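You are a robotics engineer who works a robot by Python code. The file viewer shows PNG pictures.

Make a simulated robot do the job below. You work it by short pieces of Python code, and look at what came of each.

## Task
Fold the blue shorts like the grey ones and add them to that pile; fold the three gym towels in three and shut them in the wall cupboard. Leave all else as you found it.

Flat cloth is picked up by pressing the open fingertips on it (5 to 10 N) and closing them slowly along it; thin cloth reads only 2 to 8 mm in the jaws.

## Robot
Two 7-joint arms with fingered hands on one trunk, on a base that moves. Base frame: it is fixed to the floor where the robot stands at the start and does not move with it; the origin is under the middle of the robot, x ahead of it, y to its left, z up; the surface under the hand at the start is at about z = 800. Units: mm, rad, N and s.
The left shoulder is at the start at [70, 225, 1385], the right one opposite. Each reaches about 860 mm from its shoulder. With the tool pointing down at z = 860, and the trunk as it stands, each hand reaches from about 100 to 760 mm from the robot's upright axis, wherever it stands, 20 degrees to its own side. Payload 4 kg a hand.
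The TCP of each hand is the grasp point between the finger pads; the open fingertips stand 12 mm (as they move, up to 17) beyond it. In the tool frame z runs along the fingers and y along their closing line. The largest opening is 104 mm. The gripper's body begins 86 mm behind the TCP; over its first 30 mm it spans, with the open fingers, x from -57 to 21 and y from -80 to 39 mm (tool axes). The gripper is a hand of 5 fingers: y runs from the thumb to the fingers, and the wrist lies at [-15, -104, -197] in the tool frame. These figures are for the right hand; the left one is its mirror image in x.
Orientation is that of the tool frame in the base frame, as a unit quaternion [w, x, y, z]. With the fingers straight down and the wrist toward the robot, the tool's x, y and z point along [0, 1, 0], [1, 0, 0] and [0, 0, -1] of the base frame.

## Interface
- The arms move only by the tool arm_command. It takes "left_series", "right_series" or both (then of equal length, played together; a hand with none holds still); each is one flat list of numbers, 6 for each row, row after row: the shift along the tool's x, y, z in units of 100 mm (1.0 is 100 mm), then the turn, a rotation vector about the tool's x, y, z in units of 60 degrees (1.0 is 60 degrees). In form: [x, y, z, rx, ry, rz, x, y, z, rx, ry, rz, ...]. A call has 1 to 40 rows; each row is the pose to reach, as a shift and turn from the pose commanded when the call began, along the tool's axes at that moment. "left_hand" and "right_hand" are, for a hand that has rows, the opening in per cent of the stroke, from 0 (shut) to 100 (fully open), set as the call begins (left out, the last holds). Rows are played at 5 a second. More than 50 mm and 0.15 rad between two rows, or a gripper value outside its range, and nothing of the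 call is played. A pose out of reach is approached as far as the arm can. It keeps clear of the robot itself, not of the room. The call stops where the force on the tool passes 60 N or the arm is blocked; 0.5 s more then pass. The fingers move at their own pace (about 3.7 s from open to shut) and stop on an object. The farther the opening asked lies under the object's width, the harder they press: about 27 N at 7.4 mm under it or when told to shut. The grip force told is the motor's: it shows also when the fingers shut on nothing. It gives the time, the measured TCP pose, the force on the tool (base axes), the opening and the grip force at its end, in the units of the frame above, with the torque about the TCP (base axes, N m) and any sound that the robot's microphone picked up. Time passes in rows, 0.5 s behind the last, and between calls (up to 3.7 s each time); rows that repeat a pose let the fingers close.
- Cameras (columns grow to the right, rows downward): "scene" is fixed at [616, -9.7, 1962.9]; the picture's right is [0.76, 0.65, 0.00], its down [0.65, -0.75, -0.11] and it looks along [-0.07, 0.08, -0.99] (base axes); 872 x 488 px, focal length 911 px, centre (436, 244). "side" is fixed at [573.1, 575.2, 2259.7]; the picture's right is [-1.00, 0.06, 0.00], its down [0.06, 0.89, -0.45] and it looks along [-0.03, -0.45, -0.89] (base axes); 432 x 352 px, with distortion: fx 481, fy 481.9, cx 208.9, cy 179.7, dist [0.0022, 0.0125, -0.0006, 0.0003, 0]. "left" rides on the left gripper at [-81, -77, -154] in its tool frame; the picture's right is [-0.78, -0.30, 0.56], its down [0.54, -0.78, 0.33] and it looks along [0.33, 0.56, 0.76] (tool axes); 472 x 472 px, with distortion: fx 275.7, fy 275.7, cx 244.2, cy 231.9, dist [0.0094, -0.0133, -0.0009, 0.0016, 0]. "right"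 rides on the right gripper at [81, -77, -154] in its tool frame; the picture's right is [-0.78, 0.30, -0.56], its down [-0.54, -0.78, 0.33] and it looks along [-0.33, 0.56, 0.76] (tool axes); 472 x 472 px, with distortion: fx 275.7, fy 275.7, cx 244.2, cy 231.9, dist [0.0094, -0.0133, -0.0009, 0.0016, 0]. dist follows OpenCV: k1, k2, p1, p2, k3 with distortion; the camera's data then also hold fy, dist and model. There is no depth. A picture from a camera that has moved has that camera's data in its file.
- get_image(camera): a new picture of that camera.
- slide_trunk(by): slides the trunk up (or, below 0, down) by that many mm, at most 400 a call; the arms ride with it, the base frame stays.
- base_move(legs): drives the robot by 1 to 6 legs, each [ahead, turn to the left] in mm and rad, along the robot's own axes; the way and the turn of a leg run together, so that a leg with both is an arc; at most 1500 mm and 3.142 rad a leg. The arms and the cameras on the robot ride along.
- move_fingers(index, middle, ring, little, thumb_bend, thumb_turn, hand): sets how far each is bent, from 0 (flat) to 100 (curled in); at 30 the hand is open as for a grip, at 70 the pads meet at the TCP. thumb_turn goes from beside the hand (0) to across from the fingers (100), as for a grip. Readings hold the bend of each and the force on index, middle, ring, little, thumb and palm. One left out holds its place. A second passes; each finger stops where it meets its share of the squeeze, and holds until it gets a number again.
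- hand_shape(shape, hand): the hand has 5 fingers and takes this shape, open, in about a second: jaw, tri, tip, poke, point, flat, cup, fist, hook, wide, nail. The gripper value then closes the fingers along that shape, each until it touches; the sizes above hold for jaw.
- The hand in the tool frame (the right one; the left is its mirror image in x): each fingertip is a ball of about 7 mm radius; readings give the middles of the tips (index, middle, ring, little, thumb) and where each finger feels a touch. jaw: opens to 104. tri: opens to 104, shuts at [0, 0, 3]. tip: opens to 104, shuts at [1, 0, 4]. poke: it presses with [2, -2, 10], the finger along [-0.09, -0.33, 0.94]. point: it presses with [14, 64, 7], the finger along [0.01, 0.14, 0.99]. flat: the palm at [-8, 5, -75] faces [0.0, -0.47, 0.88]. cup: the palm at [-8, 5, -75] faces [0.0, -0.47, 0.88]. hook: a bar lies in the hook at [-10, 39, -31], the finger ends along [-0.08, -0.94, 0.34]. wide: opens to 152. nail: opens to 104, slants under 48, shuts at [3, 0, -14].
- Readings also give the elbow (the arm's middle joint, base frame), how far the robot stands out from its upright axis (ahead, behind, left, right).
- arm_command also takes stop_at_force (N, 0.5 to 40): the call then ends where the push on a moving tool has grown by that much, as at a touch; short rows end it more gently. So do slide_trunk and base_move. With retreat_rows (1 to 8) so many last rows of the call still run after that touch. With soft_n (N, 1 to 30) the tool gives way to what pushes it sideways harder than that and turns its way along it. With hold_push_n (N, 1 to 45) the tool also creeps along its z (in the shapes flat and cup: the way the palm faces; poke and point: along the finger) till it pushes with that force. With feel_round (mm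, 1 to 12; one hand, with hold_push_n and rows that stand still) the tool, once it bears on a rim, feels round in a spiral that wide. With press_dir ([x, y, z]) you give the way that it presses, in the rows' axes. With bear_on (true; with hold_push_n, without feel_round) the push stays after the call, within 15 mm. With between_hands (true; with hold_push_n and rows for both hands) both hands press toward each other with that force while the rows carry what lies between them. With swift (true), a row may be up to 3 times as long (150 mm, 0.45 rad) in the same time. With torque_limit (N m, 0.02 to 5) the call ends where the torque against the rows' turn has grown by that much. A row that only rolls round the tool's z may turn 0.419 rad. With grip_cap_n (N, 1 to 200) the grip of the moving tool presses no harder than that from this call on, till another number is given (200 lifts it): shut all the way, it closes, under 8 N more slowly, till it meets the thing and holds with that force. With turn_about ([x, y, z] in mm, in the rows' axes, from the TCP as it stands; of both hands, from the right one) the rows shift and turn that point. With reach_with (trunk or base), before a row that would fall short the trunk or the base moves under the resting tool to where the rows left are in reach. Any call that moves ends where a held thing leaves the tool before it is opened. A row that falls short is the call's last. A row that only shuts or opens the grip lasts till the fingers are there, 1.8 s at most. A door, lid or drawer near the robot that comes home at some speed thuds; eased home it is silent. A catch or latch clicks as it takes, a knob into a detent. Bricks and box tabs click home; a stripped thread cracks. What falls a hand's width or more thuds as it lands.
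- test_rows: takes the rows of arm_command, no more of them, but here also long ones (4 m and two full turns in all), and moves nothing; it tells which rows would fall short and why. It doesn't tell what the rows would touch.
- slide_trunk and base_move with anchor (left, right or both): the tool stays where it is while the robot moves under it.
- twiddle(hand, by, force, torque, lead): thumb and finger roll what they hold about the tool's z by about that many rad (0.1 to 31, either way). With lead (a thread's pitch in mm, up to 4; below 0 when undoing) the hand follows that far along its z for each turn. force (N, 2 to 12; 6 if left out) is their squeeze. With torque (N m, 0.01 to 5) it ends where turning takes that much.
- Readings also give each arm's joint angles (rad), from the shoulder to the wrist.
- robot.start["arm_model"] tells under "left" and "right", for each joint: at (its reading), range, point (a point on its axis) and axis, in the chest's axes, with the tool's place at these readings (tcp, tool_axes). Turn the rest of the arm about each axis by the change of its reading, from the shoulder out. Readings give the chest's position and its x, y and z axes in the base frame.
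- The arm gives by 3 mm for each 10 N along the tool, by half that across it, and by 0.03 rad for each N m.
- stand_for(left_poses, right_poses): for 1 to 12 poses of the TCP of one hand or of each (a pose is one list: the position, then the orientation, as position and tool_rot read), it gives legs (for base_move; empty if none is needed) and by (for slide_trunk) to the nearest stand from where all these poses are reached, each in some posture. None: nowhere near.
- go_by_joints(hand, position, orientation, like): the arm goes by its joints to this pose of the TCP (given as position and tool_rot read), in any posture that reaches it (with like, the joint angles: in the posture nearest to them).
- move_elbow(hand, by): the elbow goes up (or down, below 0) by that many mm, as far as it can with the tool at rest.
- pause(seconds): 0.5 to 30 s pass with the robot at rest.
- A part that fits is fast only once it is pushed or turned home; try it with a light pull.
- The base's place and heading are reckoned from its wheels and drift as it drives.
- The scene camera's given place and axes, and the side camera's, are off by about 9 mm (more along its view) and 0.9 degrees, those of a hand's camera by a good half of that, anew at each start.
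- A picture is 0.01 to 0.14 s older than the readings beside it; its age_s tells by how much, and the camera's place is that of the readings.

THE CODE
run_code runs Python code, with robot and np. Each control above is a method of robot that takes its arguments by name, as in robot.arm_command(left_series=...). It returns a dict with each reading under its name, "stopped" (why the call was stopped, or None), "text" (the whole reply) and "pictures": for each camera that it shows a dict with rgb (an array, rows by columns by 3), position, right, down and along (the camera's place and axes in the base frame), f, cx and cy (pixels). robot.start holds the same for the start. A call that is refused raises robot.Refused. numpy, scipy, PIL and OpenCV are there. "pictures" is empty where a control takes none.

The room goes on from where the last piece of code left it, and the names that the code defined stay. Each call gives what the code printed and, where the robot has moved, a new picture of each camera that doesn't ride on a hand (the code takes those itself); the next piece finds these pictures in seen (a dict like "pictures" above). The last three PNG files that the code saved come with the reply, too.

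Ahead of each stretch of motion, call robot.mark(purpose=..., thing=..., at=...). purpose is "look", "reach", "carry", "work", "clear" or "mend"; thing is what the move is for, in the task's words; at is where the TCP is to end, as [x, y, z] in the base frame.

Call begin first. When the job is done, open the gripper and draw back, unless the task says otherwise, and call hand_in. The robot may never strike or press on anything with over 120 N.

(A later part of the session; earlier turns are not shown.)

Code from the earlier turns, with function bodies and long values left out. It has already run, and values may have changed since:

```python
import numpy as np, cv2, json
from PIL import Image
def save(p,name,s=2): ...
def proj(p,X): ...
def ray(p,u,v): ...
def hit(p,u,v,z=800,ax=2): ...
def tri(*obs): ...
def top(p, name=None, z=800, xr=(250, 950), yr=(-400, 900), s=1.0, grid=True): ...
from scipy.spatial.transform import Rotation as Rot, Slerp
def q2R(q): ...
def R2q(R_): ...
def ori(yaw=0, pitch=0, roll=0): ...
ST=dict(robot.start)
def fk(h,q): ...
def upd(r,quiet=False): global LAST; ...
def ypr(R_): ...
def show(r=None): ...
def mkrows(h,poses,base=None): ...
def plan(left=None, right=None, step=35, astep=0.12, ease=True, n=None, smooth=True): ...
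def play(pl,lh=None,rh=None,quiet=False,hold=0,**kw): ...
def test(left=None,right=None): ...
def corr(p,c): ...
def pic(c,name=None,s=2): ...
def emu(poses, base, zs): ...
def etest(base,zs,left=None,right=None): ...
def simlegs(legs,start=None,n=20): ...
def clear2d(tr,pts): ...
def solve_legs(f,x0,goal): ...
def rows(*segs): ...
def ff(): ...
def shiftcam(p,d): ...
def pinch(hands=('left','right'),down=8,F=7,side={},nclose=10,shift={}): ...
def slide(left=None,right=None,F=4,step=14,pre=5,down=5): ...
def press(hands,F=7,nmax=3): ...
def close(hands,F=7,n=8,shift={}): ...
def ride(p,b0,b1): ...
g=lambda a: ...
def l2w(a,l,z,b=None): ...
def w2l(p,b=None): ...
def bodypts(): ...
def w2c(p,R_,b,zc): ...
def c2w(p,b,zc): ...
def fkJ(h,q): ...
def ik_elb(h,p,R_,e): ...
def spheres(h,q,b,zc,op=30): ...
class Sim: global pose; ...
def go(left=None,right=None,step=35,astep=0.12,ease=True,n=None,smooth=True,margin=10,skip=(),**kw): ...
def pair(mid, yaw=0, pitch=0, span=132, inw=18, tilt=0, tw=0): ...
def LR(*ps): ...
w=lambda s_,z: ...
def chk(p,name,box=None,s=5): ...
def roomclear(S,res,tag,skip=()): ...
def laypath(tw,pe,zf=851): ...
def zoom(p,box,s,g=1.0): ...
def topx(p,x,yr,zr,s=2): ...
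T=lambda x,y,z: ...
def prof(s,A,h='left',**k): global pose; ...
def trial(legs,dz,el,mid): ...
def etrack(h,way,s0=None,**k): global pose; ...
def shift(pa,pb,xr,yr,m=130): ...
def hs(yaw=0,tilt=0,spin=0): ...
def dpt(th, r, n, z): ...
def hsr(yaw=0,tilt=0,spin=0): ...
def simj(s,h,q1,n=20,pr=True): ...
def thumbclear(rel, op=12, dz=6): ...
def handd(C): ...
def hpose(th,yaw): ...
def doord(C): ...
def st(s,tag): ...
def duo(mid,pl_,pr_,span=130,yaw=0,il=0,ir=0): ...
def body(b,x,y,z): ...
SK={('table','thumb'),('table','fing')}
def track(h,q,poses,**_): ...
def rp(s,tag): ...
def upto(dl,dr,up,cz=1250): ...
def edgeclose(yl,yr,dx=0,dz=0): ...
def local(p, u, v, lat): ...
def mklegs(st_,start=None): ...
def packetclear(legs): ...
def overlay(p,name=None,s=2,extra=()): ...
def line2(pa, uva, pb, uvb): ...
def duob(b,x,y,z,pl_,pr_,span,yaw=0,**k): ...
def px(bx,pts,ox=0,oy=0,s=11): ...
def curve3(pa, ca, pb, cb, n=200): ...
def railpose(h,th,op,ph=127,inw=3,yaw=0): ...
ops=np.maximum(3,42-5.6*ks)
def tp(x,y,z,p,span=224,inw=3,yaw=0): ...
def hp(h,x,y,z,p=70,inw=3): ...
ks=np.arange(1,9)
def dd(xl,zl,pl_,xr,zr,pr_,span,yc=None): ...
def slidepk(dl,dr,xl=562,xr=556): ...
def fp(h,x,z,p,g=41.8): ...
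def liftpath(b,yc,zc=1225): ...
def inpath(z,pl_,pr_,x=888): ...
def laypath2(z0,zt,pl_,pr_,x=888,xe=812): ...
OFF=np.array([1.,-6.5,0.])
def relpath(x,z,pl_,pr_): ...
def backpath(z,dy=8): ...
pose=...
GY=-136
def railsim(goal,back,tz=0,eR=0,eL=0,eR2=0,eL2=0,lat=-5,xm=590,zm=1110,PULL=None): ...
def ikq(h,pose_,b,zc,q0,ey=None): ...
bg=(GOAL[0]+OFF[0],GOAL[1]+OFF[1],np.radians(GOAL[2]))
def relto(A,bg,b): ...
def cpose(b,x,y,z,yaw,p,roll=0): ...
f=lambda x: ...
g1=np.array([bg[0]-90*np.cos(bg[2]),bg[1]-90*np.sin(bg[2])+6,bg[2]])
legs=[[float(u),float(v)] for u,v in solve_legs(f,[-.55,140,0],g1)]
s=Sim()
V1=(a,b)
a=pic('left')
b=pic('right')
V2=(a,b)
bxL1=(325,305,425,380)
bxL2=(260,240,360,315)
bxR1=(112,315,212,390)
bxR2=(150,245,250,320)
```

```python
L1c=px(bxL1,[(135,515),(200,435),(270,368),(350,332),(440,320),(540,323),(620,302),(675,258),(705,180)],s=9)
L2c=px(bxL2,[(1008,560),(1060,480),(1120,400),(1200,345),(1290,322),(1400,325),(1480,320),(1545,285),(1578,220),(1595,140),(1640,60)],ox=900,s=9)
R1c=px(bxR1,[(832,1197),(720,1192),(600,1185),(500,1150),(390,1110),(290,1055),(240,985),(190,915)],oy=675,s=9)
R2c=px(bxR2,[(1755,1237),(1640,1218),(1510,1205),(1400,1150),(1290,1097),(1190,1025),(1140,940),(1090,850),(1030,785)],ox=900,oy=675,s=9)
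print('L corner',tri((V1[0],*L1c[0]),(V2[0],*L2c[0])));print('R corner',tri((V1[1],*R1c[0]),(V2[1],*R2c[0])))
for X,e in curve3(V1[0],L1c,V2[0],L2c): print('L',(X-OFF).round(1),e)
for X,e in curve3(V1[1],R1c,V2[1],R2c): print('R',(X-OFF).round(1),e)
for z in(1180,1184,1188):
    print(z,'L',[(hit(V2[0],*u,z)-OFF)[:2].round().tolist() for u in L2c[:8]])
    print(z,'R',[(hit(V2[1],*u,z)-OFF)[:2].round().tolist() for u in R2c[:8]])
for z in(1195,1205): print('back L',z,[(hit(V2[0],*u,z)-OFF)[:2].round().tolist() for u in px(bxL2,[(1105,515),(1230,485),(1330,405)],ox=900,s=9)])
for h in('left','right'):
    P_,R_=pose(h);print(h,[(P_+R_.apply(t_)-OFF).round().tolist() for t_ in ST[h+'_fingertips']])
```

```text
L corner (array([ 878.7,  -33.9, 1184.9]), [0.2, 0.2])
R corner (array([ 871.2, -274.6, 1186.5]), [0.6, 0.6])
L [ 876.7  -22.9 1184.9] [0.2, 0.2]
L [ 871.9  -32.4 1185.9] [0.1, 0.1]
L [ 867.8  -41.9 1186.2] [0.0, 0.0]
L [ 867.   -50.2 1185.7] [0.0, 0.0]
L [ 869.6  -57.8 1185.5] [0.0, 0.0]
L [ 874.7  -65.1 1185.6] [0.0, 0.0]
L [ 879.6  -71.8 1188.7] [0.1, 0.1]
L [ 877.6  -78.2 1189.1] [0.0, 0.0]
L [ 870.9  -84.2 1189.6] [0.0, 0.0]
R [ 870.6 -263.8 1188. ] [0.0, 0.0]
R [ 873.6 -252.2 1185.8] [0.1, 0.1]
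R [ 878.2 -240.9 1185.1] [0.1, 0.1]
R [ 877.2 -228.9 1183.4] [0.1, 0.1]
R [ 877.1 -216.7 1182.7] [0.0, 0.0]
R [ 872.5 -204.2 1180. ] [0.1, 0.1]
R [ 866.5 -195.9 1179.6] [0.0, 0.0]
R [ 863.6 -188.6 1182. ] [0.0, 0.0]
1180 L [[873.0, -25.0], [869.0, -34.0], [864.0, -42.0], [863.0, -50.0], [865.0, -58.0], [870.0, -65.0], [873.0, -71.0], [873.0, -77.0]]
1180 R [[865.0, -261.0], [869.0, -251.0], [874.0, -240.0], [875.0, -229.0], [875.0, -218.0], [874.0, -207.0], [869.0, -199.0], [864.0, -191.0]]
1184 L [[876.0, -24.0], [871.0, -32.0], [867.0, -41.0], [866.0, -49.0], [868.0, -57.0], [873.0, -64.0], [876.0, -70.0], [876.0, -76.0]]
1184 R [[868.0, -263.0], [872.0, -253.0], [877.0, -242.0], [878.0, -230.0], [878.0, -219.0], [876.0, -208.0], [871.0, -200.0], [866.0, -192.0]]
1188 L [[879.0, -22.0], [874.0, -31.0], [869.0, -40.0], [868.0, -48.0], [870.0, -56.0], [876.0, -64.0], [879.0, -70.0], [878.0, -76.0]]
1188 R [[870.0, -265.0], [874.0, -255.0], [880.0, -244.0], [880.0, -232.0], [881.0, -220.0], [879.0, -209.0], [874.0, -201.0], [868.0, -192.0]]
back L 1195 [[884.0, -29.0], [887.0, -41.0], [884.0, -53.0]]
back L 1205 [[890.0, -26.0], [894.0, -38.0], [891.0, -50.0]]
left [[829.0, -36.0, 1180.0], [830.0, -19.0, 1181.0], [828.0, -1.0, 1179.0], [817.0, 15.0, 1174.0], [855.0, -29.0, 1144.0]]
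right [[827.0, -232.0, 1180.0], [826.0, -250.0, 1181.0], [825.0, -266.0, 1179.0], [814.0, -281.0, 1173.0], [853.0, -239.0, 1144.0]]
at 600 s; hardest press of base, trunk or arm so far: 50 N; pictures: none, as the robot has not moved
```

```python
print(ks,ops)
TL=np.array([883.5,-40,1193.]);TR=np.array([889.5,-247,1193.])
Lw=[railpose('left',(872,-37,1153),42),railpose('left',(882.5,-40,1170),42),railpose('left',TL,42)]
Rw=[railpose('right',(875,-245,1153),42),railpose('right',(888.5,-247,1170),42),railpose('right',TR,42)]
s=Sim();s.skip=SK;s.go(left=Lw,right=Rw,step=12);rp(s,'in')
robot.mark(purpose='reach',thing='green gym towel',at=[868,-143,1215])
r=play(plan(left=Lw,right=Rw,step=11),lh=42,rh=42)
a=pic('left');b=pic('right');VG=(a,b)
Image.fromarray(np.hstack([zoom(a,(170,170,370,370),4.5,.7),zoom(b,(130,170,330,370),4.5,.7)])).save('a.png')
for h in('left','right'):
    P_,R_=pose(h);print(h,[(P_+R_.apply(t_)-OFF).round().tolist() for t_ in ST[h+'_fingertips']])
Image.fromarray(zoom(pic('side'),(30,70,150,200),7)).save('b.png')
```

```text
[1 2 3 4 5 6 7 8] [36.4 30.8 25.2 19.6 14.   8.4  3.   3.   3. ]
   in {'Rwall': (22, 'r6', 'fore')} L [ 559.  197. 1048.] R [ 480. -203.  985.] q4 0.81 0.99 q6 -1.43 1.16 []
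t 602.5 stopped: None base [188.3, 38.9, -0.085] chest z 1210.7
  left [867.8, -51.2, 1213.3] ypr [ -2.2 127.    1.8] F [0.5, 2.3, 5.4] open 42.0 grip 0.0 elb [571.0, 202.0, 1071.0]
  right [873.6, -258.1, 1213.0] ypr [  2.4 126.8  -2. ] F [1.5, 1.9, 0.9] open 43.5 grip 0.1 elb [478.0, -212.0, 984.0]
  extra {"left joints allow a turn about the tool's z of": [1.396, -0.698], "right joints allow a turn about the tool's z of": [0.873, -2.967], 'hardest press of base, trunk or arm so far': '50 N', 'stops so far': 2}
left [[852.0, -46.0, 1238.0], [852.0, -29.0, 1239.0], [849.0, -13.0, 1237.0], [839.0, 4.0, 1232.0], [887.0, -41.0, 1191.0]]
right [[857.0, -241.0, 1239.0], [858.0, -258.0, 1239.0], [855.0, -274.0, 1237.0], [844.0, -290.0, 1233.0], [891.0, -247.0, 1191.0]]
at 602 s; hardest press of base, trunk or arm so far: 50 N; pictures: scene, side, a.png, b.png
```

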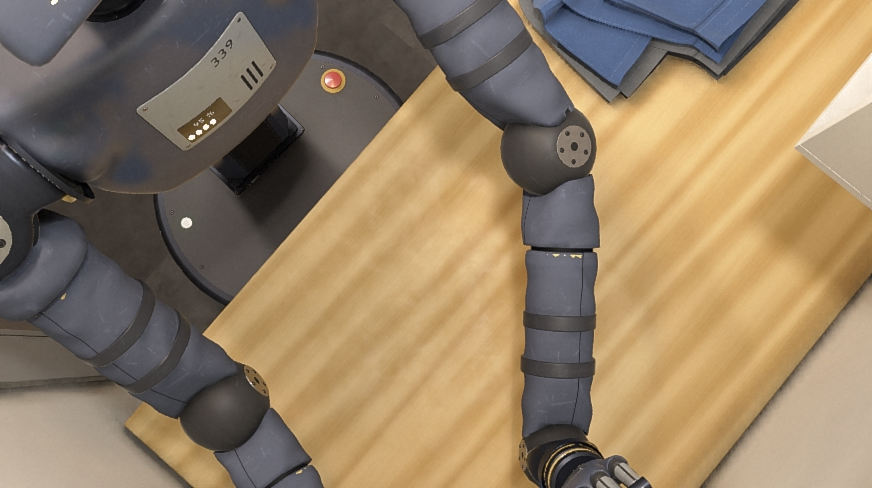

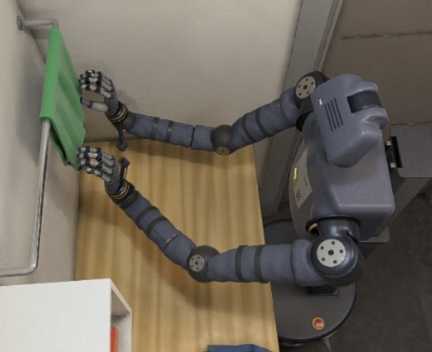

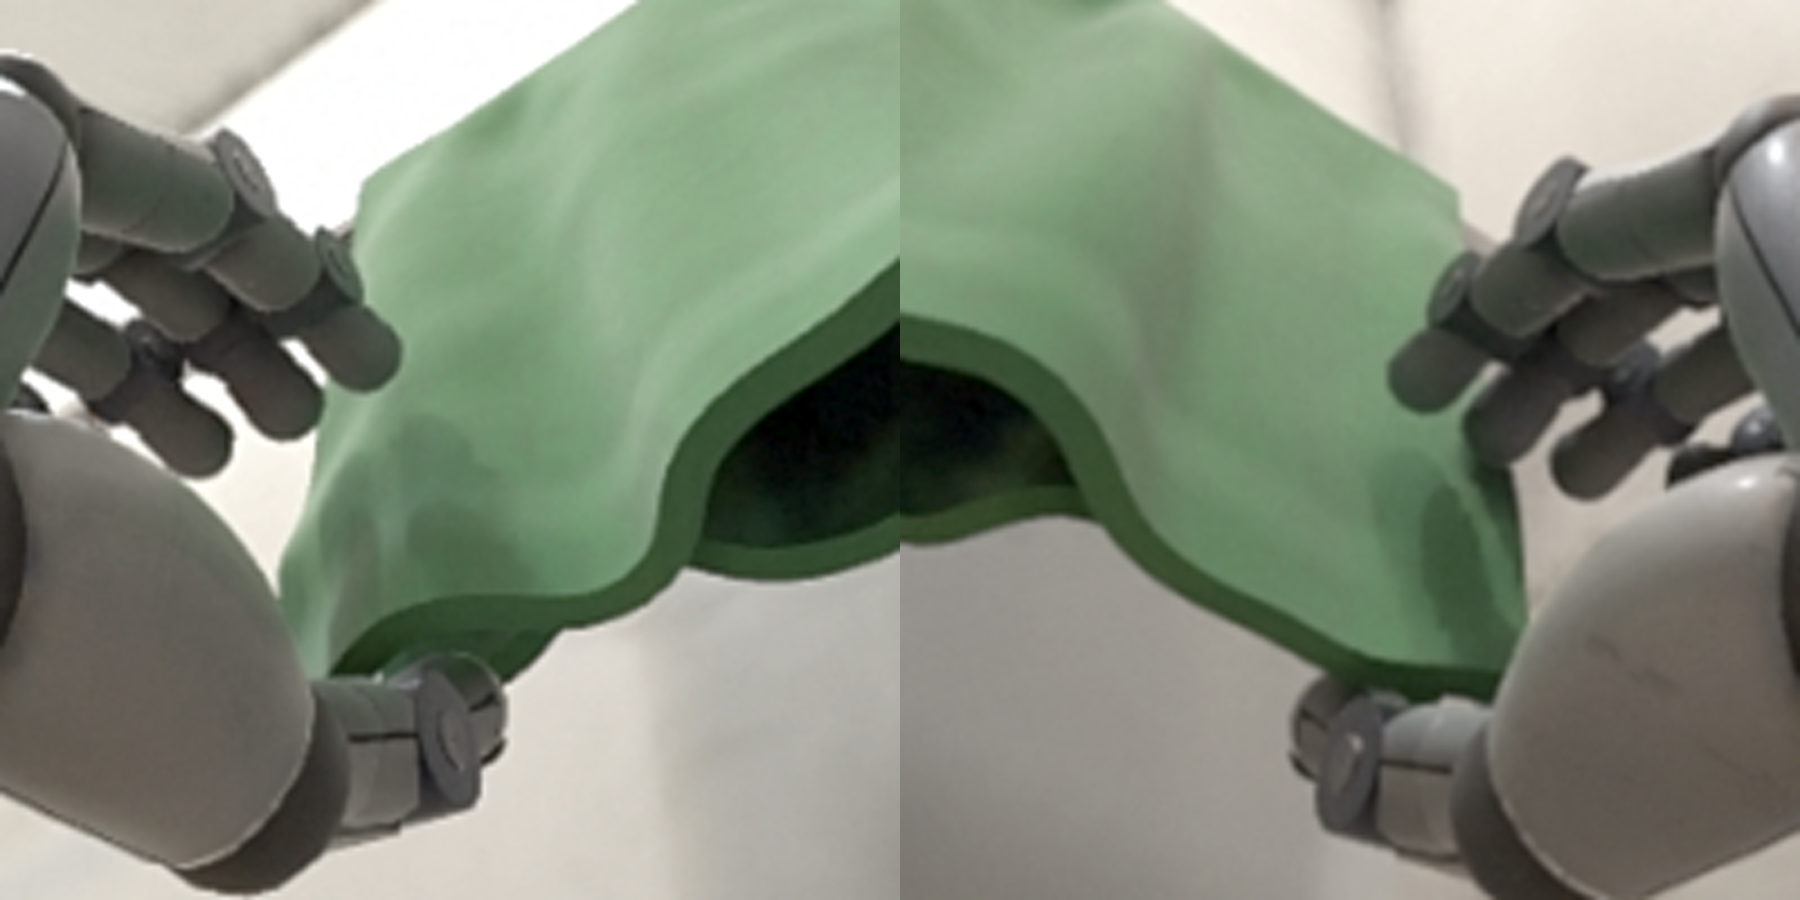

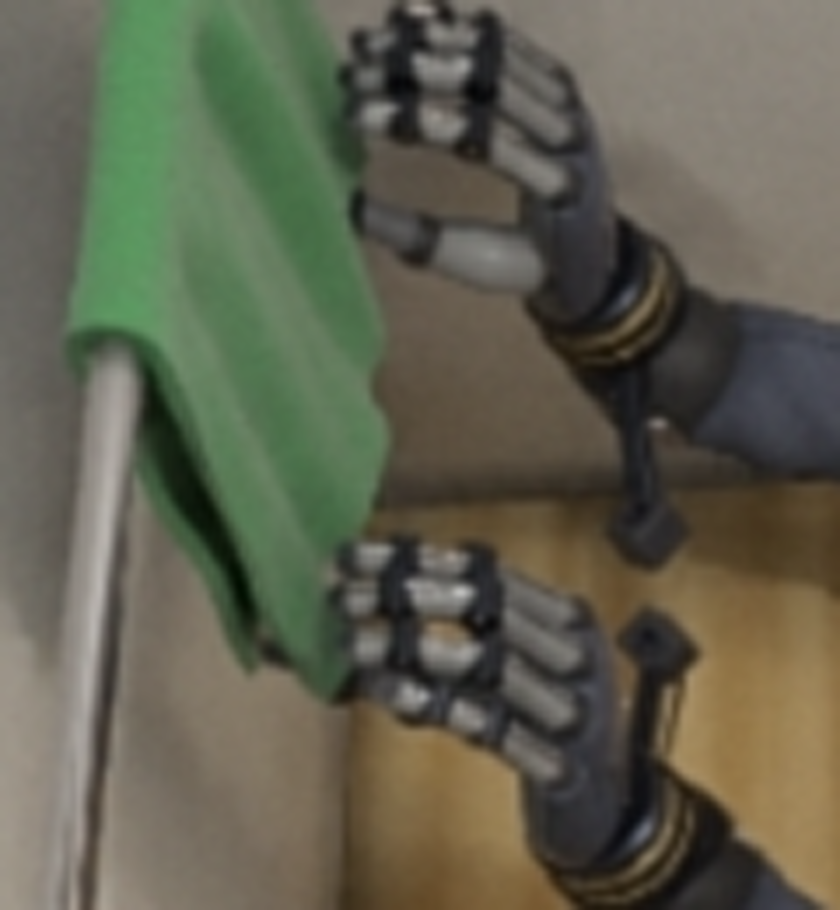

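```python
u=np.minimum(1,ks/6)
pl={'left':[railpose('left',TL+np.array([-12.5,0,4.5])*t,o) for t,o in zip(u,ops)],'right':[railpose('right',TR+np.array([-10.5,0,3.5])*t,o) for t,o in zip(u,ops)]}
robot.mark(purpose='reach',thing='green gym towel',at=[870,-143,1203])
r=play(pl,lh=0,rh=0,hold=1)
a=pic('left');b=pic('right')
Image.fromarray(np.hstack([zoom(a,(170,170,370,370),4.5,.7),zoom(b,(130,170,330,370),4.5,.7)])).save('a.png')
print({k:v for k,v in r.items() if 'finger' in k and 'tips' not in k})
Image.fromarray(zoom(pic('side'),(30,70,150,200),7)).save('b.png')
```

```text
t 604.8 stopped: None base [188.3, 38.9, -0.085] chest z 1211.5
  left [865.3, -50.6, 1202.8] ypr [ -2.8 126.9   1.8] F [-0.1, 1.0, 6.7] open 0.0 grip 26.9 elb [570.0, 202.0, 1070.0]
  right [873.6, -258.4, 1202.2] ypr [  2.4 127.2  -1.6] F [1.2, 1.9, 1.4] open 0.0 grip 14.1 elb [478.0, -211.0, 985.0]
  extra {'left_mean force': [0.09, 1.08, 6.24], 'right_mean force': [1.36, 2.03, 1.35], "left joints allow a turn about the tool's z of": [4.538, -0.698], "right joints allow a turn about the tool's z of": [0.873, -2.967], 'hardest press of base, trunk or arm so far': '50 N', 'stops so far': 2}
{'left_finger forces': [0.0, 0.0, 0.1, 0.1, 0.0, 0.0], 'right_finger forces': [0.1, 0.1, 0.0, 0.0, 0.0, 0.0]}
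at 606 s; hardest press of base, trunk or arm so far: 50 N; pictures: scene, side, a.png, b.png
```

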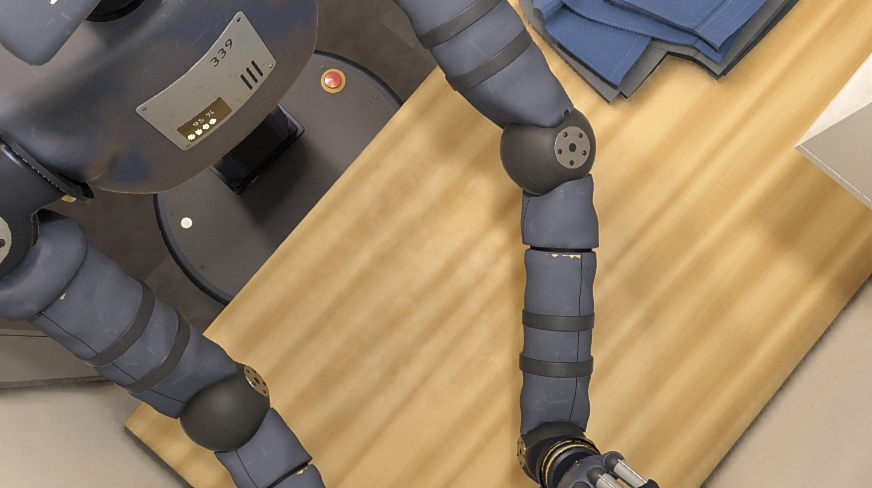

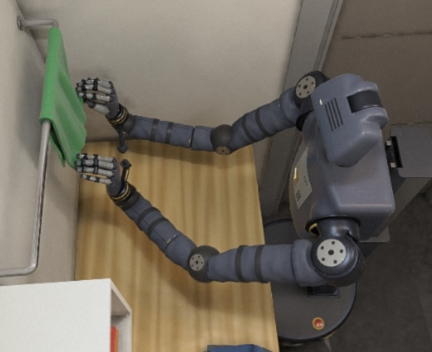

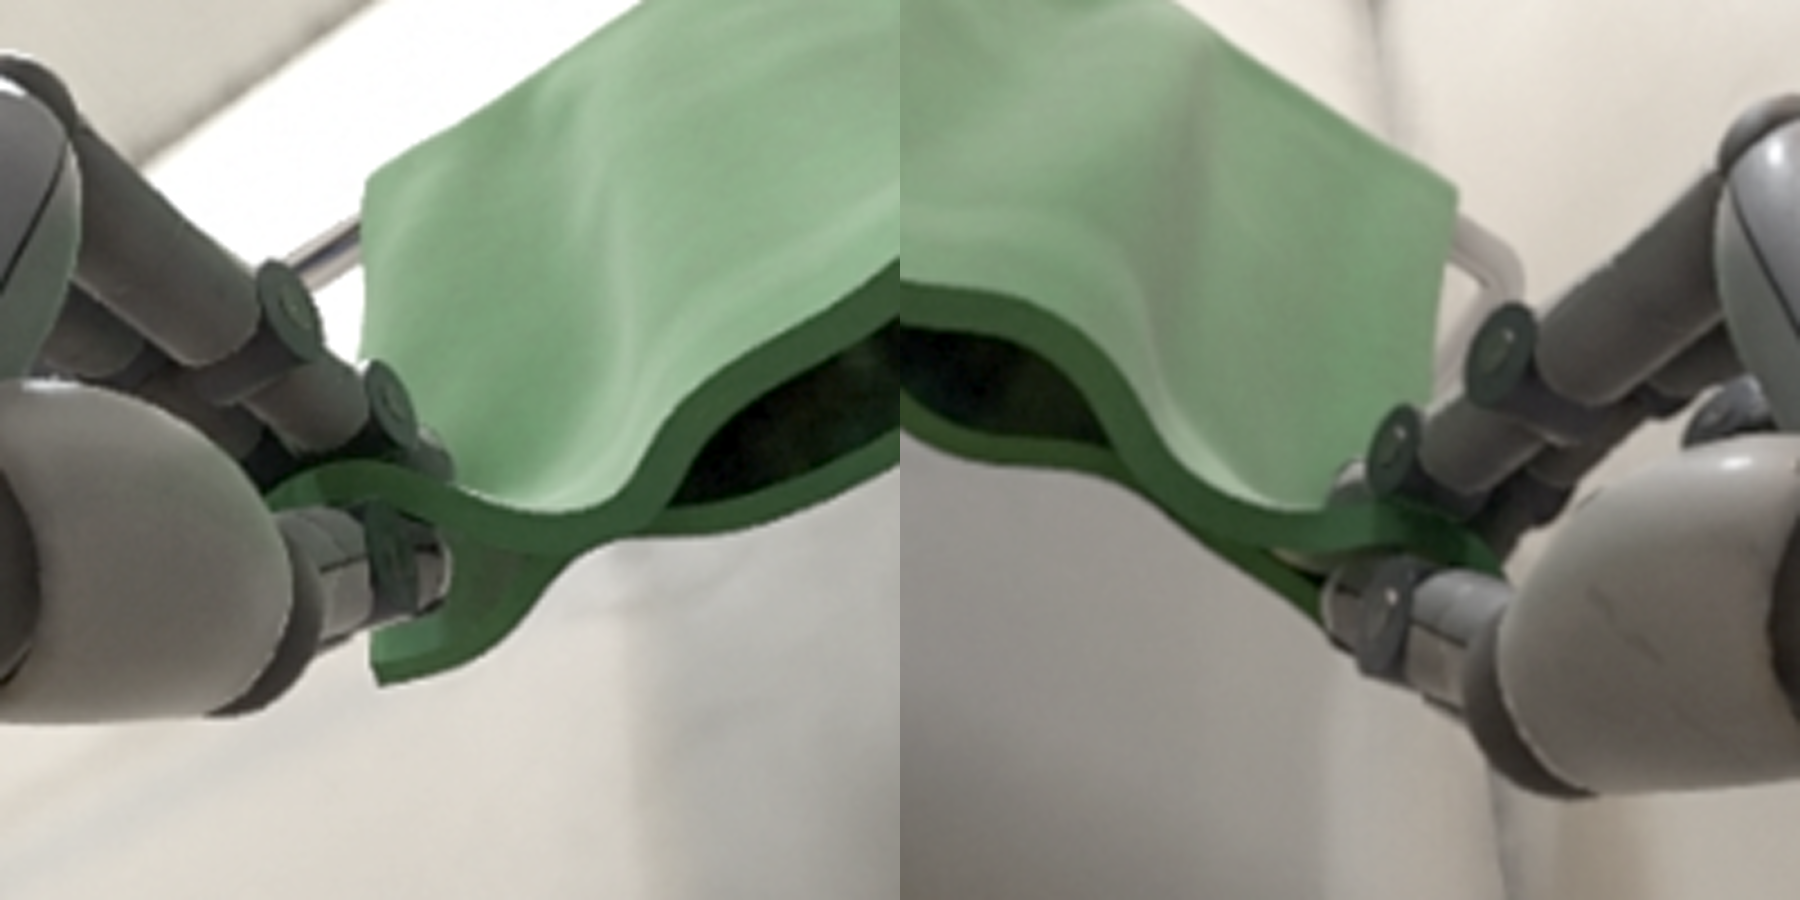

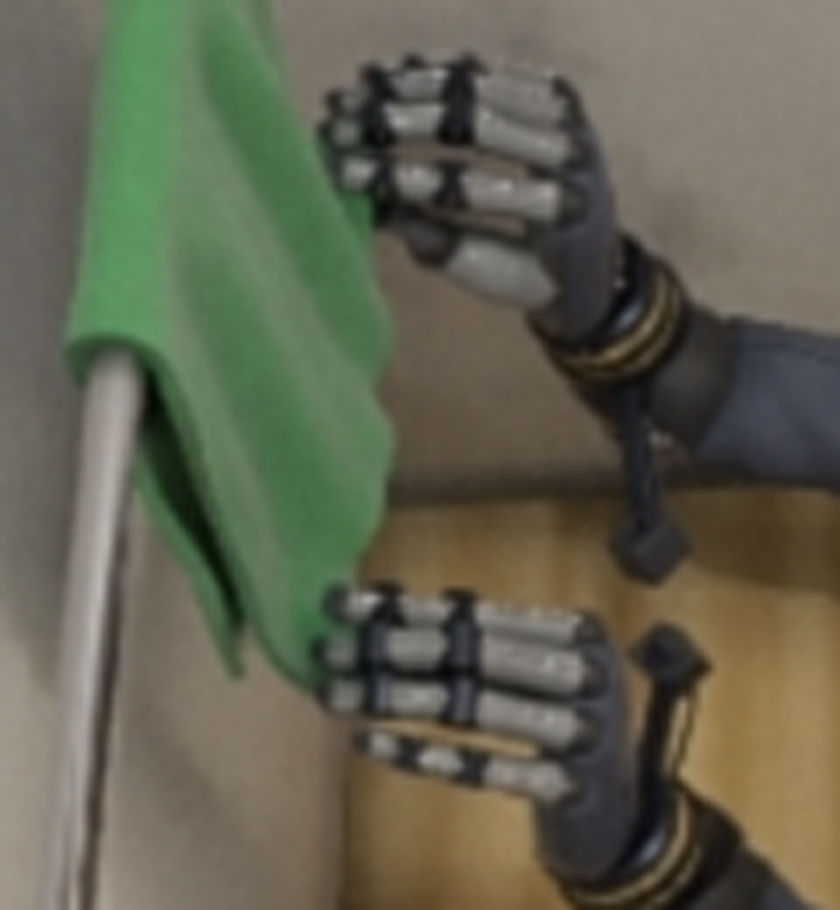

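```python
GY=-143;SP=218
def tpy(x,y,z,p,yl_=0,yr_=0,span=None,yaw=0):
    A=tp(x,y,z,p,span or SP,3,yaw);return (A[0][0],Rot.from_euler('z',yl_,degrees=True)*A[0][1]),(A[1][0],Rot.from_euler('z',yr_,degrees=True)*A[1][1])
def qs(s): print('      q',s.q['left'].round(2),s.q['right'].round(2))
def gsim(PULL,legs,MID,YC_):
    s=Sim();s.skip=SK
    prof(s,LR(*PULL),h='right');rp(s,'pull');qs(s)
    s.base(legs);rp(s,'rev');print('     ',np.round(s.b,2),s.p['left'][0].round(),s.p['right'][0].round())
    prof(s,LR(*MID),h='right');rp(s,'mid');qs(s)
    prof(s,LR(tp(322,YC_,1178,94,SP),tp(440,YC_,1135,80,SP),tp(530,YC_,1090,68,SP),tp(640,YC_,1038,58,SP)),h='right');rp(s,'drag');qs(s)
    s.go(**LR(tp(662,YC_,938,52,SP),tp(529,YC_,825,50,SP)));rp(s,'lay');qs(s)
    return s
PULL=[tp(845,GY,1203,120,210),tp(775,GY+3,1228,108,215),tp(725,GY+8,1250,100,SP)]
s=gsim(PULL,[[-230,0],[-110,0.26]],[tp(335,80,1240,97,SP,yaw=5),tp(318,150,1220,97,SP)],150)
```

```text
elb y [-198, -205, -254] q6 [1.08, 0.59, 0.13]
   pull {'Rwall': (17, 'r5', 'upper')} L [ 541.  283. 1014.] R [ 322. -282.  905.] q4 1.93 2.15 q6 -1.28 0.03 []
      q [ 0.9   0.2  -1.23  1.93 -1.36 -1.28  1.34] [ 0.22  0.25  0.06  2.15 -0.33  0.03  0.67]
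   rev {'Rwall': (17, 'rB0', 'upper'), 'frame': (15, 'rB3', 'upper')} L [ 128.  380. 1014.] R [  61. -222.  905.] q4 1.93 2.15 q6 -1.28 0.03 []
      [-150.45   53.49    0.18] [ 390.  119. 1250.] [ 446.  -92. 1250.]
  elb y [-206, -161, -73, -21] q6 [-0.01, -0.14, -0.06, 0.13]
   mid {} L [  -0.  548. 1048.] R [-120.  -32.  915.] q4 2.35 2.4 q6 -1.11 0.13 ['r6:err7 j2']
      q [ 0.75  0.85 -1.16  2.35 -1.31 -1.11  1.77] [-0.24 -0.4  -0.36  2.4  -0.72  0.13  0.08]
  elb y [-22, -23, -13, -6, -25, -51, -58] q6 [0.16, 0.14, -0.05, -0.19, -0.32, -0.38, -0.38]
   drag {} L [ 148.  421. 1073.] R [138. -70. 948.] q4 1.12 1.4 q6 -0.52 -0.38 ['r7:err0 j2']
      q [ 1.1   0.32 -1.22  1.12 -0.72 -0.52  1.82] [ 0.57 -0.16 -0.04  1.4  -0.71 -0.38  0.56]
   lay {'table': (29, 'l9', 'wrist')} L [ 64. 426. 975.] R [ 19. -90. 893.] q4 1.19 1.39 q6 -0.6 -0.26 []
      q [ 0.69  0.38 -1.2   1.19 -1.11 -0.6   2.07] [ 0.16 -0.16 -0.1   1.39 -1.54 -0.26  1.44]
at 606 s; hardest press of base, trunk or arm so far: 50 N; pictures: none, as the robot has not moved
```

```python
def foldsim(s,YC_,fw=55):
    yl_,yr_=YC_+115,YC_-115
    H=lambda x,z,p:(hp('left',x,yl_,z,p),hp('right',x,yr_,z,p))
    s.go(**LR(H(480,870,55),H(380,850,68),H(360,800,70)));rp(s,'near');qs(s)
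    prof(s,LR(H(360,830,67),H(398,885,55),H(455,922,32)),h='right');rp(s,'F1')
    if fw: s.base([[fw,0]])
    prof(s,LR(H(552,911,10),H(598,878,-2),H(613,836,-3),H(655,838,13)),h='right');rp(s,'F2');qs(s)
    s.go(**LR(dd(620,880,30,615,884,45,200,YC_),dd(566,860,42,560,864,59,138,YC_),dd(410,837,42,404,841,59,136,YC_),dd(400,880,45,395,880,62,136,YC_),dd(376,802.6,47,369.2,790.8,64,136,YC_)));rp(s,'edge');qs(s)
    return s
PULL=[tp(848,GY,1206,122,210),tp(815,GY+2,1228,114,214),tp(780,GY+5,1256,107,SP)]
for legs,YC_ in[([[-245,0],[-110,0.26]],125),([[-245,0],[-110,0.17]],95),([[-245,0],[-110,0.36]],165)]:
    print(legs,YC_)
    s=gsim(PULL,legs,[tp(380,YC_-45,1245,100,SP,yaw=5),tp(320,YC_,1220,95,SP)],YC_);foldsim(s,YC_)
```

```text
[[-245, 0], [-110, 0.26]] 125
  elb y [-197, -219] q6 [1.04, 0.43]
   pull {'Rwall': (21, 'r1', 'fore')} L [ 558.  283. 1039.] R [ 376. -246.  916.] q4 1.69 1.87 q6 -1.25 0.29 []
      q [ 0.99  0.21 -1.24  1.69 -1.48 -1.25  1.6 ] [ 0.39  0.12  0.08  1.87 -0.35  0.29  0.58]
   rev {'Rwall': (22, 'rB0', 'fore')} L [ 129.  385. 1039.] R [  90. -172.  916.] q4 1.69 1.87 q6 -1.25 0.29 []
      [-165.4    54.77    0.18] [ 429.  131. 1256.] [ 485.  -80. 1256.]
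  elb y [-156, -125, -74, -32] q6 [0.23, 0.03, -0.06, -0.0]
   mid {} L [  15.  529. 1042.] R [-105.  -44.  904.] q4 2.31 2.43 q6 -1.13 -0.0 []
      q [ 0.81  0.75 -1.19  2.31 -1.23 -1.13  1.67] [-0.15 -0.35 -0.28  2.43 -0.76 -0.    0.24]
  elb y [-28, -30, -33, -50, -67, -68, -67] q6 [0.07, 0.09, -0.1, -0.26, -0.37, -0.36, -0.34]
   drag {} L [ 147.  394. 1077.] R [132. -78. 952.] q4 1.01 1.37 q6 -0.52 -0.34 ['r2:err0 j2']
      q [ 1.12  0.22 -1.23  1.01 -0.75 -0.52  1.84] [ 0.6  -0.13  0.01  1.37 -0.58 -0.34  0.45]
   lay {'table': (29, 'l9', 'wrist')} L [ 65. 403. 976.] R [  6. -39. 908.] q4 1.11 1.37 q6 -0.61 0.01 []
      q [ 0.72  0.29 -1.21  1.11 -1.11 -0.61  2.06] [ 0.2  -0.33  0.22  1.37 -0.88  0.01  0.55]
   near {} L [-41. 443. 935.] R [-136.  -69.  902.] q4 1.36 1.47 q6 -1.12 0.68 ['r5:err3 j2']
      q [ 0.4   0.48 -1.33  1.36 -1.7  -1.12  2.39] [-0.26 -0.31  0.07  1.47 -0.16  0.68 -0.11]
  elb y [-69, -52, -20, -28] q6 [0.6, 0.14, -0.35, -0.78]
   F1 {} L [  54.  482. 1022.] R [-13. -63. 897.] q4 1.76 1.96 q6 -0.93 -0.88 ['r5:err1 j2']
  elb y [-64, -61, -57, -63, -67] q6 [-0.98, -1.25, -1.37, -1.22, -0.96]
   F2 {} L [ 221.  333. 1082.] R [208. -80. 966.] q4 0.52 1.1 q6 -0.53 -0.9 []
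      q [ 1.15  0.   -1.26  0.52  0.69 -0.53  0.6 ] [ 0.67 -0.09  0.05  1.1  -0.21 -0.9   0.21]
   edge {'table': (19, 'r8', 'cam'), 'self': (-9, '6', 'cam/cam')} L [  5. 455. 934.] R [-107. -103.  900.] q4 1.76 1.54 q6 -1.04 0.69 ['r14:err0 j2']
      q [ 0.37  0.49 -1.32  1.76 -1.07 -1.04  1.72] [-0.35 -0.16 -0.27  1.54  0.51  0.69 -0.73]
[[-245, 0], [-110, 0.17]] 95
  elb y [-197, -219] q6 [1.04, 0.43]
   pull {'Rwall': (21, 'r1', 'fore')} L [ 558.  283. 1039.] R [ 376. -246.  916.] q4 1.69 1.87 q6 -1.25 0.29 []
      q [ 0.99  0.21 -1.24  1.69 -1.48 -1.25  1.6 ] [ 0.39  0.12  0.08  1.87 -0.35  0.29  0.58]
   rev {'Rwall': (22, 'rB0', 'fore')} L [ 157.  362. 1039.] R [  68. -189.  916.] q4 1.69 1.87 q6 -1.25 0.29 []
      [-1.6568e+02  5.9700e+01  8.0000e-02] [ 433.   82. 1256.] [ 470. -132. 1256.]
  elb y [-172, -147, -101, -65] q6 [0.24, 0.04, -0.08, -0.06]
   mid {} L [  53.  510. 1032.] R [-95. -76. 892.] q4 2.35 2.42 q6 -1.2 -0.06 []
      q [ 0.78  0.73 -1.19  2.35 -1.24 -1.2   1.56] [-0.09 -0.24 -0.28  2.42 -0.69 -0.06  0.3 ]
  elb y [-59, -56, -71, -86, -94, -93, -91] q6 [0.01, 0.05, -0.14, -0.28, -0.36, -0.34, -0.31]
   drag {} L [ 164.  393. 1068.] R [ 129. -103.  959.] q4 1.12 1.31 q6 -0.62 -0.31 []
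      q [ 1.08  0.3  -1.19  1.12 -0.68 -0.62  1.75] [ 0.63 -0.11 -0.05  1.31 -0.5  -0.31  0.44]
   lay {'table': (29, 'l9', 'wrist')} L [ 86. 403. 975.] R [  5. -70. 904.] q4 1.19 1.33 q6 -0.72 -0.01 []
      q [ 0.7   0.35 -1.23  1.19 -1.02 -0.72  2.  ] [ 0.22 -0.26  0.11  1.33 -0.73 -0.01  0.49]
   near {} L [-11. 438. 935.] R [-140.  -82.  896.] q4 1.4 1.46 q6 -1.22 0.66 ['r4:err0 j2']
      q [ 0.38  0.49 -1.36  1.4  -1.62 -1.22  2.31] [-0.24 -0.25  0.04  1.46 -0.21  0.66 -0.02]
  elb y [-79, -69, -50, -80] q6 [0.57, 0.1, -0.4, -0.82]
   F1 {} L [  78.  472. 1015.] R [-10. -99. 893.] q4 1.82 1.93 q6 -1.03 -0.9 []
  elb y [-83, -79, -78, -84, -87] q6 [-0.97, -1.23, -1.35, -1.18, -0.92]
   F2 {} L [ 232.  346. 1065.] R [205. -99. 977.] q4 0.74 1.01 q6 -0.65 -0.86 []
      q [ 1.09  0.14 -1.19  0.74  0.5  -0.65  0.78] [ 0.72 -0.11  0.01  1.01 -0.17 -0.86  0.17]
   edge {'table': (26, 'r8', 'cam'), 'self': (-9, '6', 'cam/cam')} L [ 30. 440. 929.] R [-121. -102.  900.] q4 1.78 1.55 q6 -1.14 0.62 ['r13:err0 j2']
      q [ 0.33  0.49 -1.31  1.78 -1.08 -1.14  1.7 ] [-0.35 -0.17 -0.25  1.55  0.36  0.62 -0.59]
[[-245, 0], [-110, 0.36]] 165
  elb y [-197, -219] q6 [1.04, 0.43]
   pull {'Rwall': (21, 'r1', 'fore')} L [ 558.  283. 1039.] R [ 376. -246.  916.] q4 1.69 1.87 q6 -1.25 0.29 []
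      q [ 0.99  0.21 -1.24  1.69 -1.48 -1.25  1.6 ] [ 0.39  0.12  0.08  1.87 -0.35  0.29  0.58]
   rev {'Rwall': (22, 'rB0', 'fore')} L [  95.  408. 1039.] R [ 112. -151.  916.] q4 1.69 1.87 q6 -1.25 0.29 []
      [-164.73   49.32    0.27] [ 419.  185. 1256.] [ 495.  -19. 1256.]
  elb y [-135, -95, -36, -20] q6 [0.23, 0.02, -0.02, 0.09]
   mid {} L [ -31.  546. 1055.] R [-116.  -31.  913.] q4 2.24 2.41 q6 -1.03 0.09 ['r6:err11 j2']
      q [ 0.86  0.77 -1.2   2.24 -1.24 -1.03  1.83] [-0.21 -0.4  -0.3   2.41 -0.7   0.09  0.02]
  elb y [-23, -25, -8, 5, 0, -24, -34] q6 [0.14, 0.15, -0.03, -0.17, -0.29, -0.35, -0.36]
   drag {} L [ 129.  391. 1088.] R [135. -45. 949.] q4 0.85 1.42 q6 -0.39 -0.36 ['r7:err0 j2']
      q [ 1.17  0.13 -1.26  0.85 -0.91 -0.39  2.04] [ 0.57 -0.17  0.09  1.42 -0.7  -0.36  0.48]
   lay {'table': (28, 'r9', 'wrist')} L [ 27. 375. 953.] R [ 13.  -8. 916.] q4 0.99 1.4 q6 -0.33 0.06 ['r9:err25 j2']
      q [ 0.63  0.16 -0.89  0.99 -1.48 -0.33  2.14] [ 0.22 -0.4   0.39  1.4  -0.99  0.06  0.52]
   near {} L [-101.  420.  916.] R [-125.  -72.  902.] q4 1.29 1.46 q6 -0.86 0.72 ['r6:err0 j2']
      q [ 0.27  0.41 -1.02  1.29 -2.05 -0.86  2.59] [-0.27 -0.3   0.02  1.46  0.05  0.72 -0.33]
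  elb y [-71, -40, -20, -6] q6 [0.65, 0.21, -0.3, -0.76]
   F1 {} L [ 12. 472. 999.] R [-11. -39. 900.] q4 1.67 1.98 q6 -0.8 -0.88 ['r6:err0 j2']
  elb y [-38, -41, -33, -38, -44] q6 [-0.99, -1.27, -1.4, -1.26, -1.0]
   F2 {} L [ 104.  533. 1315.] R [213. -57. 957.] q4 1.76 1.17 q6 0.62 -0.93 ['l9:err266 j1']
      q [-1.15  2.57  0.83  1.76 -2.86  0.62 -1.06] [ 0.63 -0.07  0.08  1.17 -0.27 -0.93  0.27]
   edge {} L [ 100.  540. 1308.] R [ -62. -131.  890.] q4 2.18 1.52 q6 2.01 -0.89 ['l17:err431 j1']
      q [-1.15  2.57  0.28  2.18 -2.86  2.01  0.33] [-0.28 -0.04 -0.46  1.52 -2.26 -0.89  2.13]
at 606 s; hardest press of base, trunk or arm so far: 50 N; pictures: none, as the robot has not moved
```

```python
robot.mark(purpose='carry',thing='green gym towel',at=[780,GY+5,1256])
r=go(**LR(*PULL),skip=SK,step=22)
print(ST['left_joint angles'],ST['right_joint angles'])
a=pic('left');b=pic('right')
Image.fromarray(np.hstack([zoom(a,(0,0,472,472),1.6,.8),zoom(b,(0,0,472,472),1.6,.8)])).save('a.png')
s=Sim();s.skip=SK;s.base([[-240,0],[-110,0.17]]);rp(s,'rev')
```

```text
t 607.4 stopped: None base [188.3, 38.9, -0.085] chest z 1211.2
  left [782.4, -40.2, 1256.1] ypr [ -2.6 107.1   1.3] F [1.7, 3.2, 3.9] open 0.0 grip 26.8 elb [559.0, 283.0, 1040.0]
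  right [782.6, -257.9, 1255.8] ypr [  2.8 106.9  -1.1] F [1.6, 2.0, 1.1] open 0.0 grip 27.0 elb [374.0, -260.0, 918.0]
  extra {"left joints allow a turn about the tool's z of": [3.84, -1.396], "right joints allow a turn about the tool's z of": [0.524, -1.92], 'hardest press of base, trunk or arm so far': '50 N', 'stops so far': 2}
[1.0, 0.208, -1.246, 1.682, -1.475, -1.25, 1.593] [0.387, 0.173, 0.049, 1.866, -0.159, 0.278, 0.426]
   rev {'Rwall': (20, 'rB0', 'fore')} L [ 163.  362. 1040.] R [  73. -205.  918.] q4 1.68 1.87 q6 -1.25 0.28 []
at 608 s; hardest press of base, trunk or arm so far: 50 N; pictures: scene, side, a.png
```

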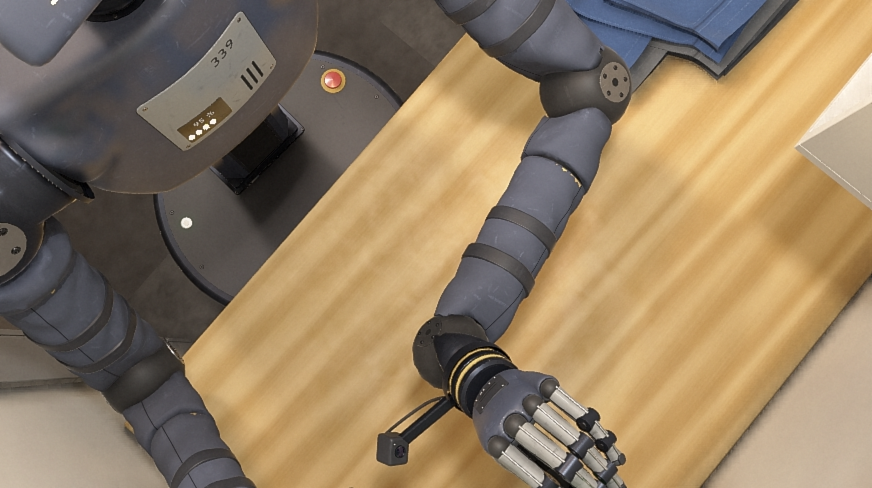

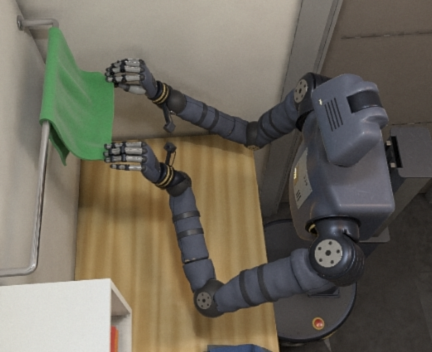

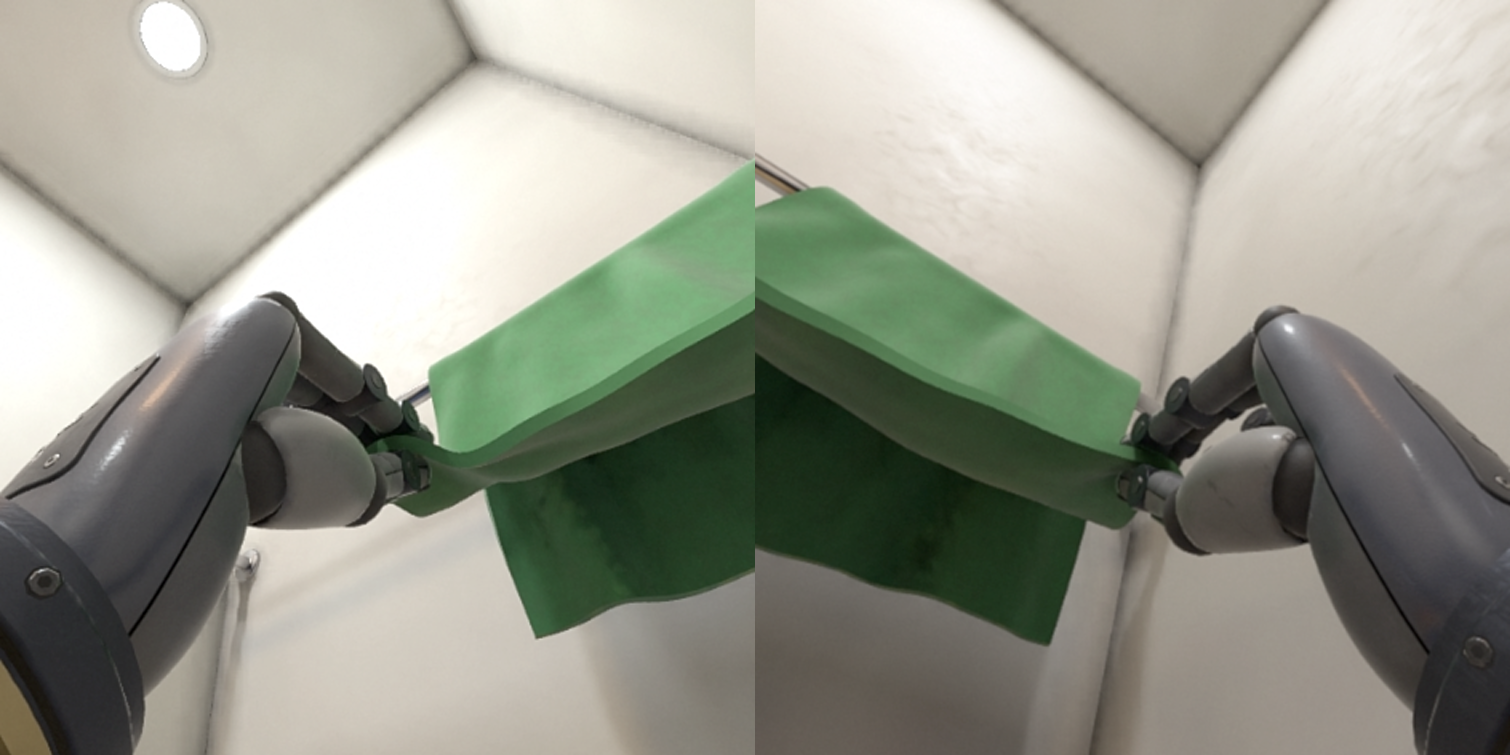

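```python
robot.mark(purpose='carry',thing='green gym towel',at=[455,-20,1256])
upd(robot.base_move(legs=[[-240,0],[-110,0.17]]))
a=pic('left');b=pic('right')
Image.fromarray(np.hstack([zoom(a,(0,0,472,472),1.6,.8),zoom(b,(0,0,472,472),1.6,.8)])).save('a.png')
chk(pic('scene'),'b.png',s=3)
```

```text
t 610.7 stopped: None base [-168.2, 60.4, 0.081] chest z 1211.2
  left [431.2, 79.7, 1255.9] ypr [  6.9 106.7   1. ] F [-0.9, 3.5, 3.4] open 0.0 grip 26.8 elb [156.0, 361.0, 1039.0]
  right [467.7, -134.1, 1255.5] ypr [ 12.5 106.7  -1. ] F [1.6, 1.0, 0.6] open 0.0 grip 27.0 elb [64.0, -204.0, 918.0]
  extra {'hardest press of base, trunk or arm so far': '50 N', 'stops so far': 2}
box (106, 15, 406, 433) mm/px 0.266
at 612 s; hardest press of base, trunk or arm so far: 50 N; pictures: scene, side, a.png, b.png
```

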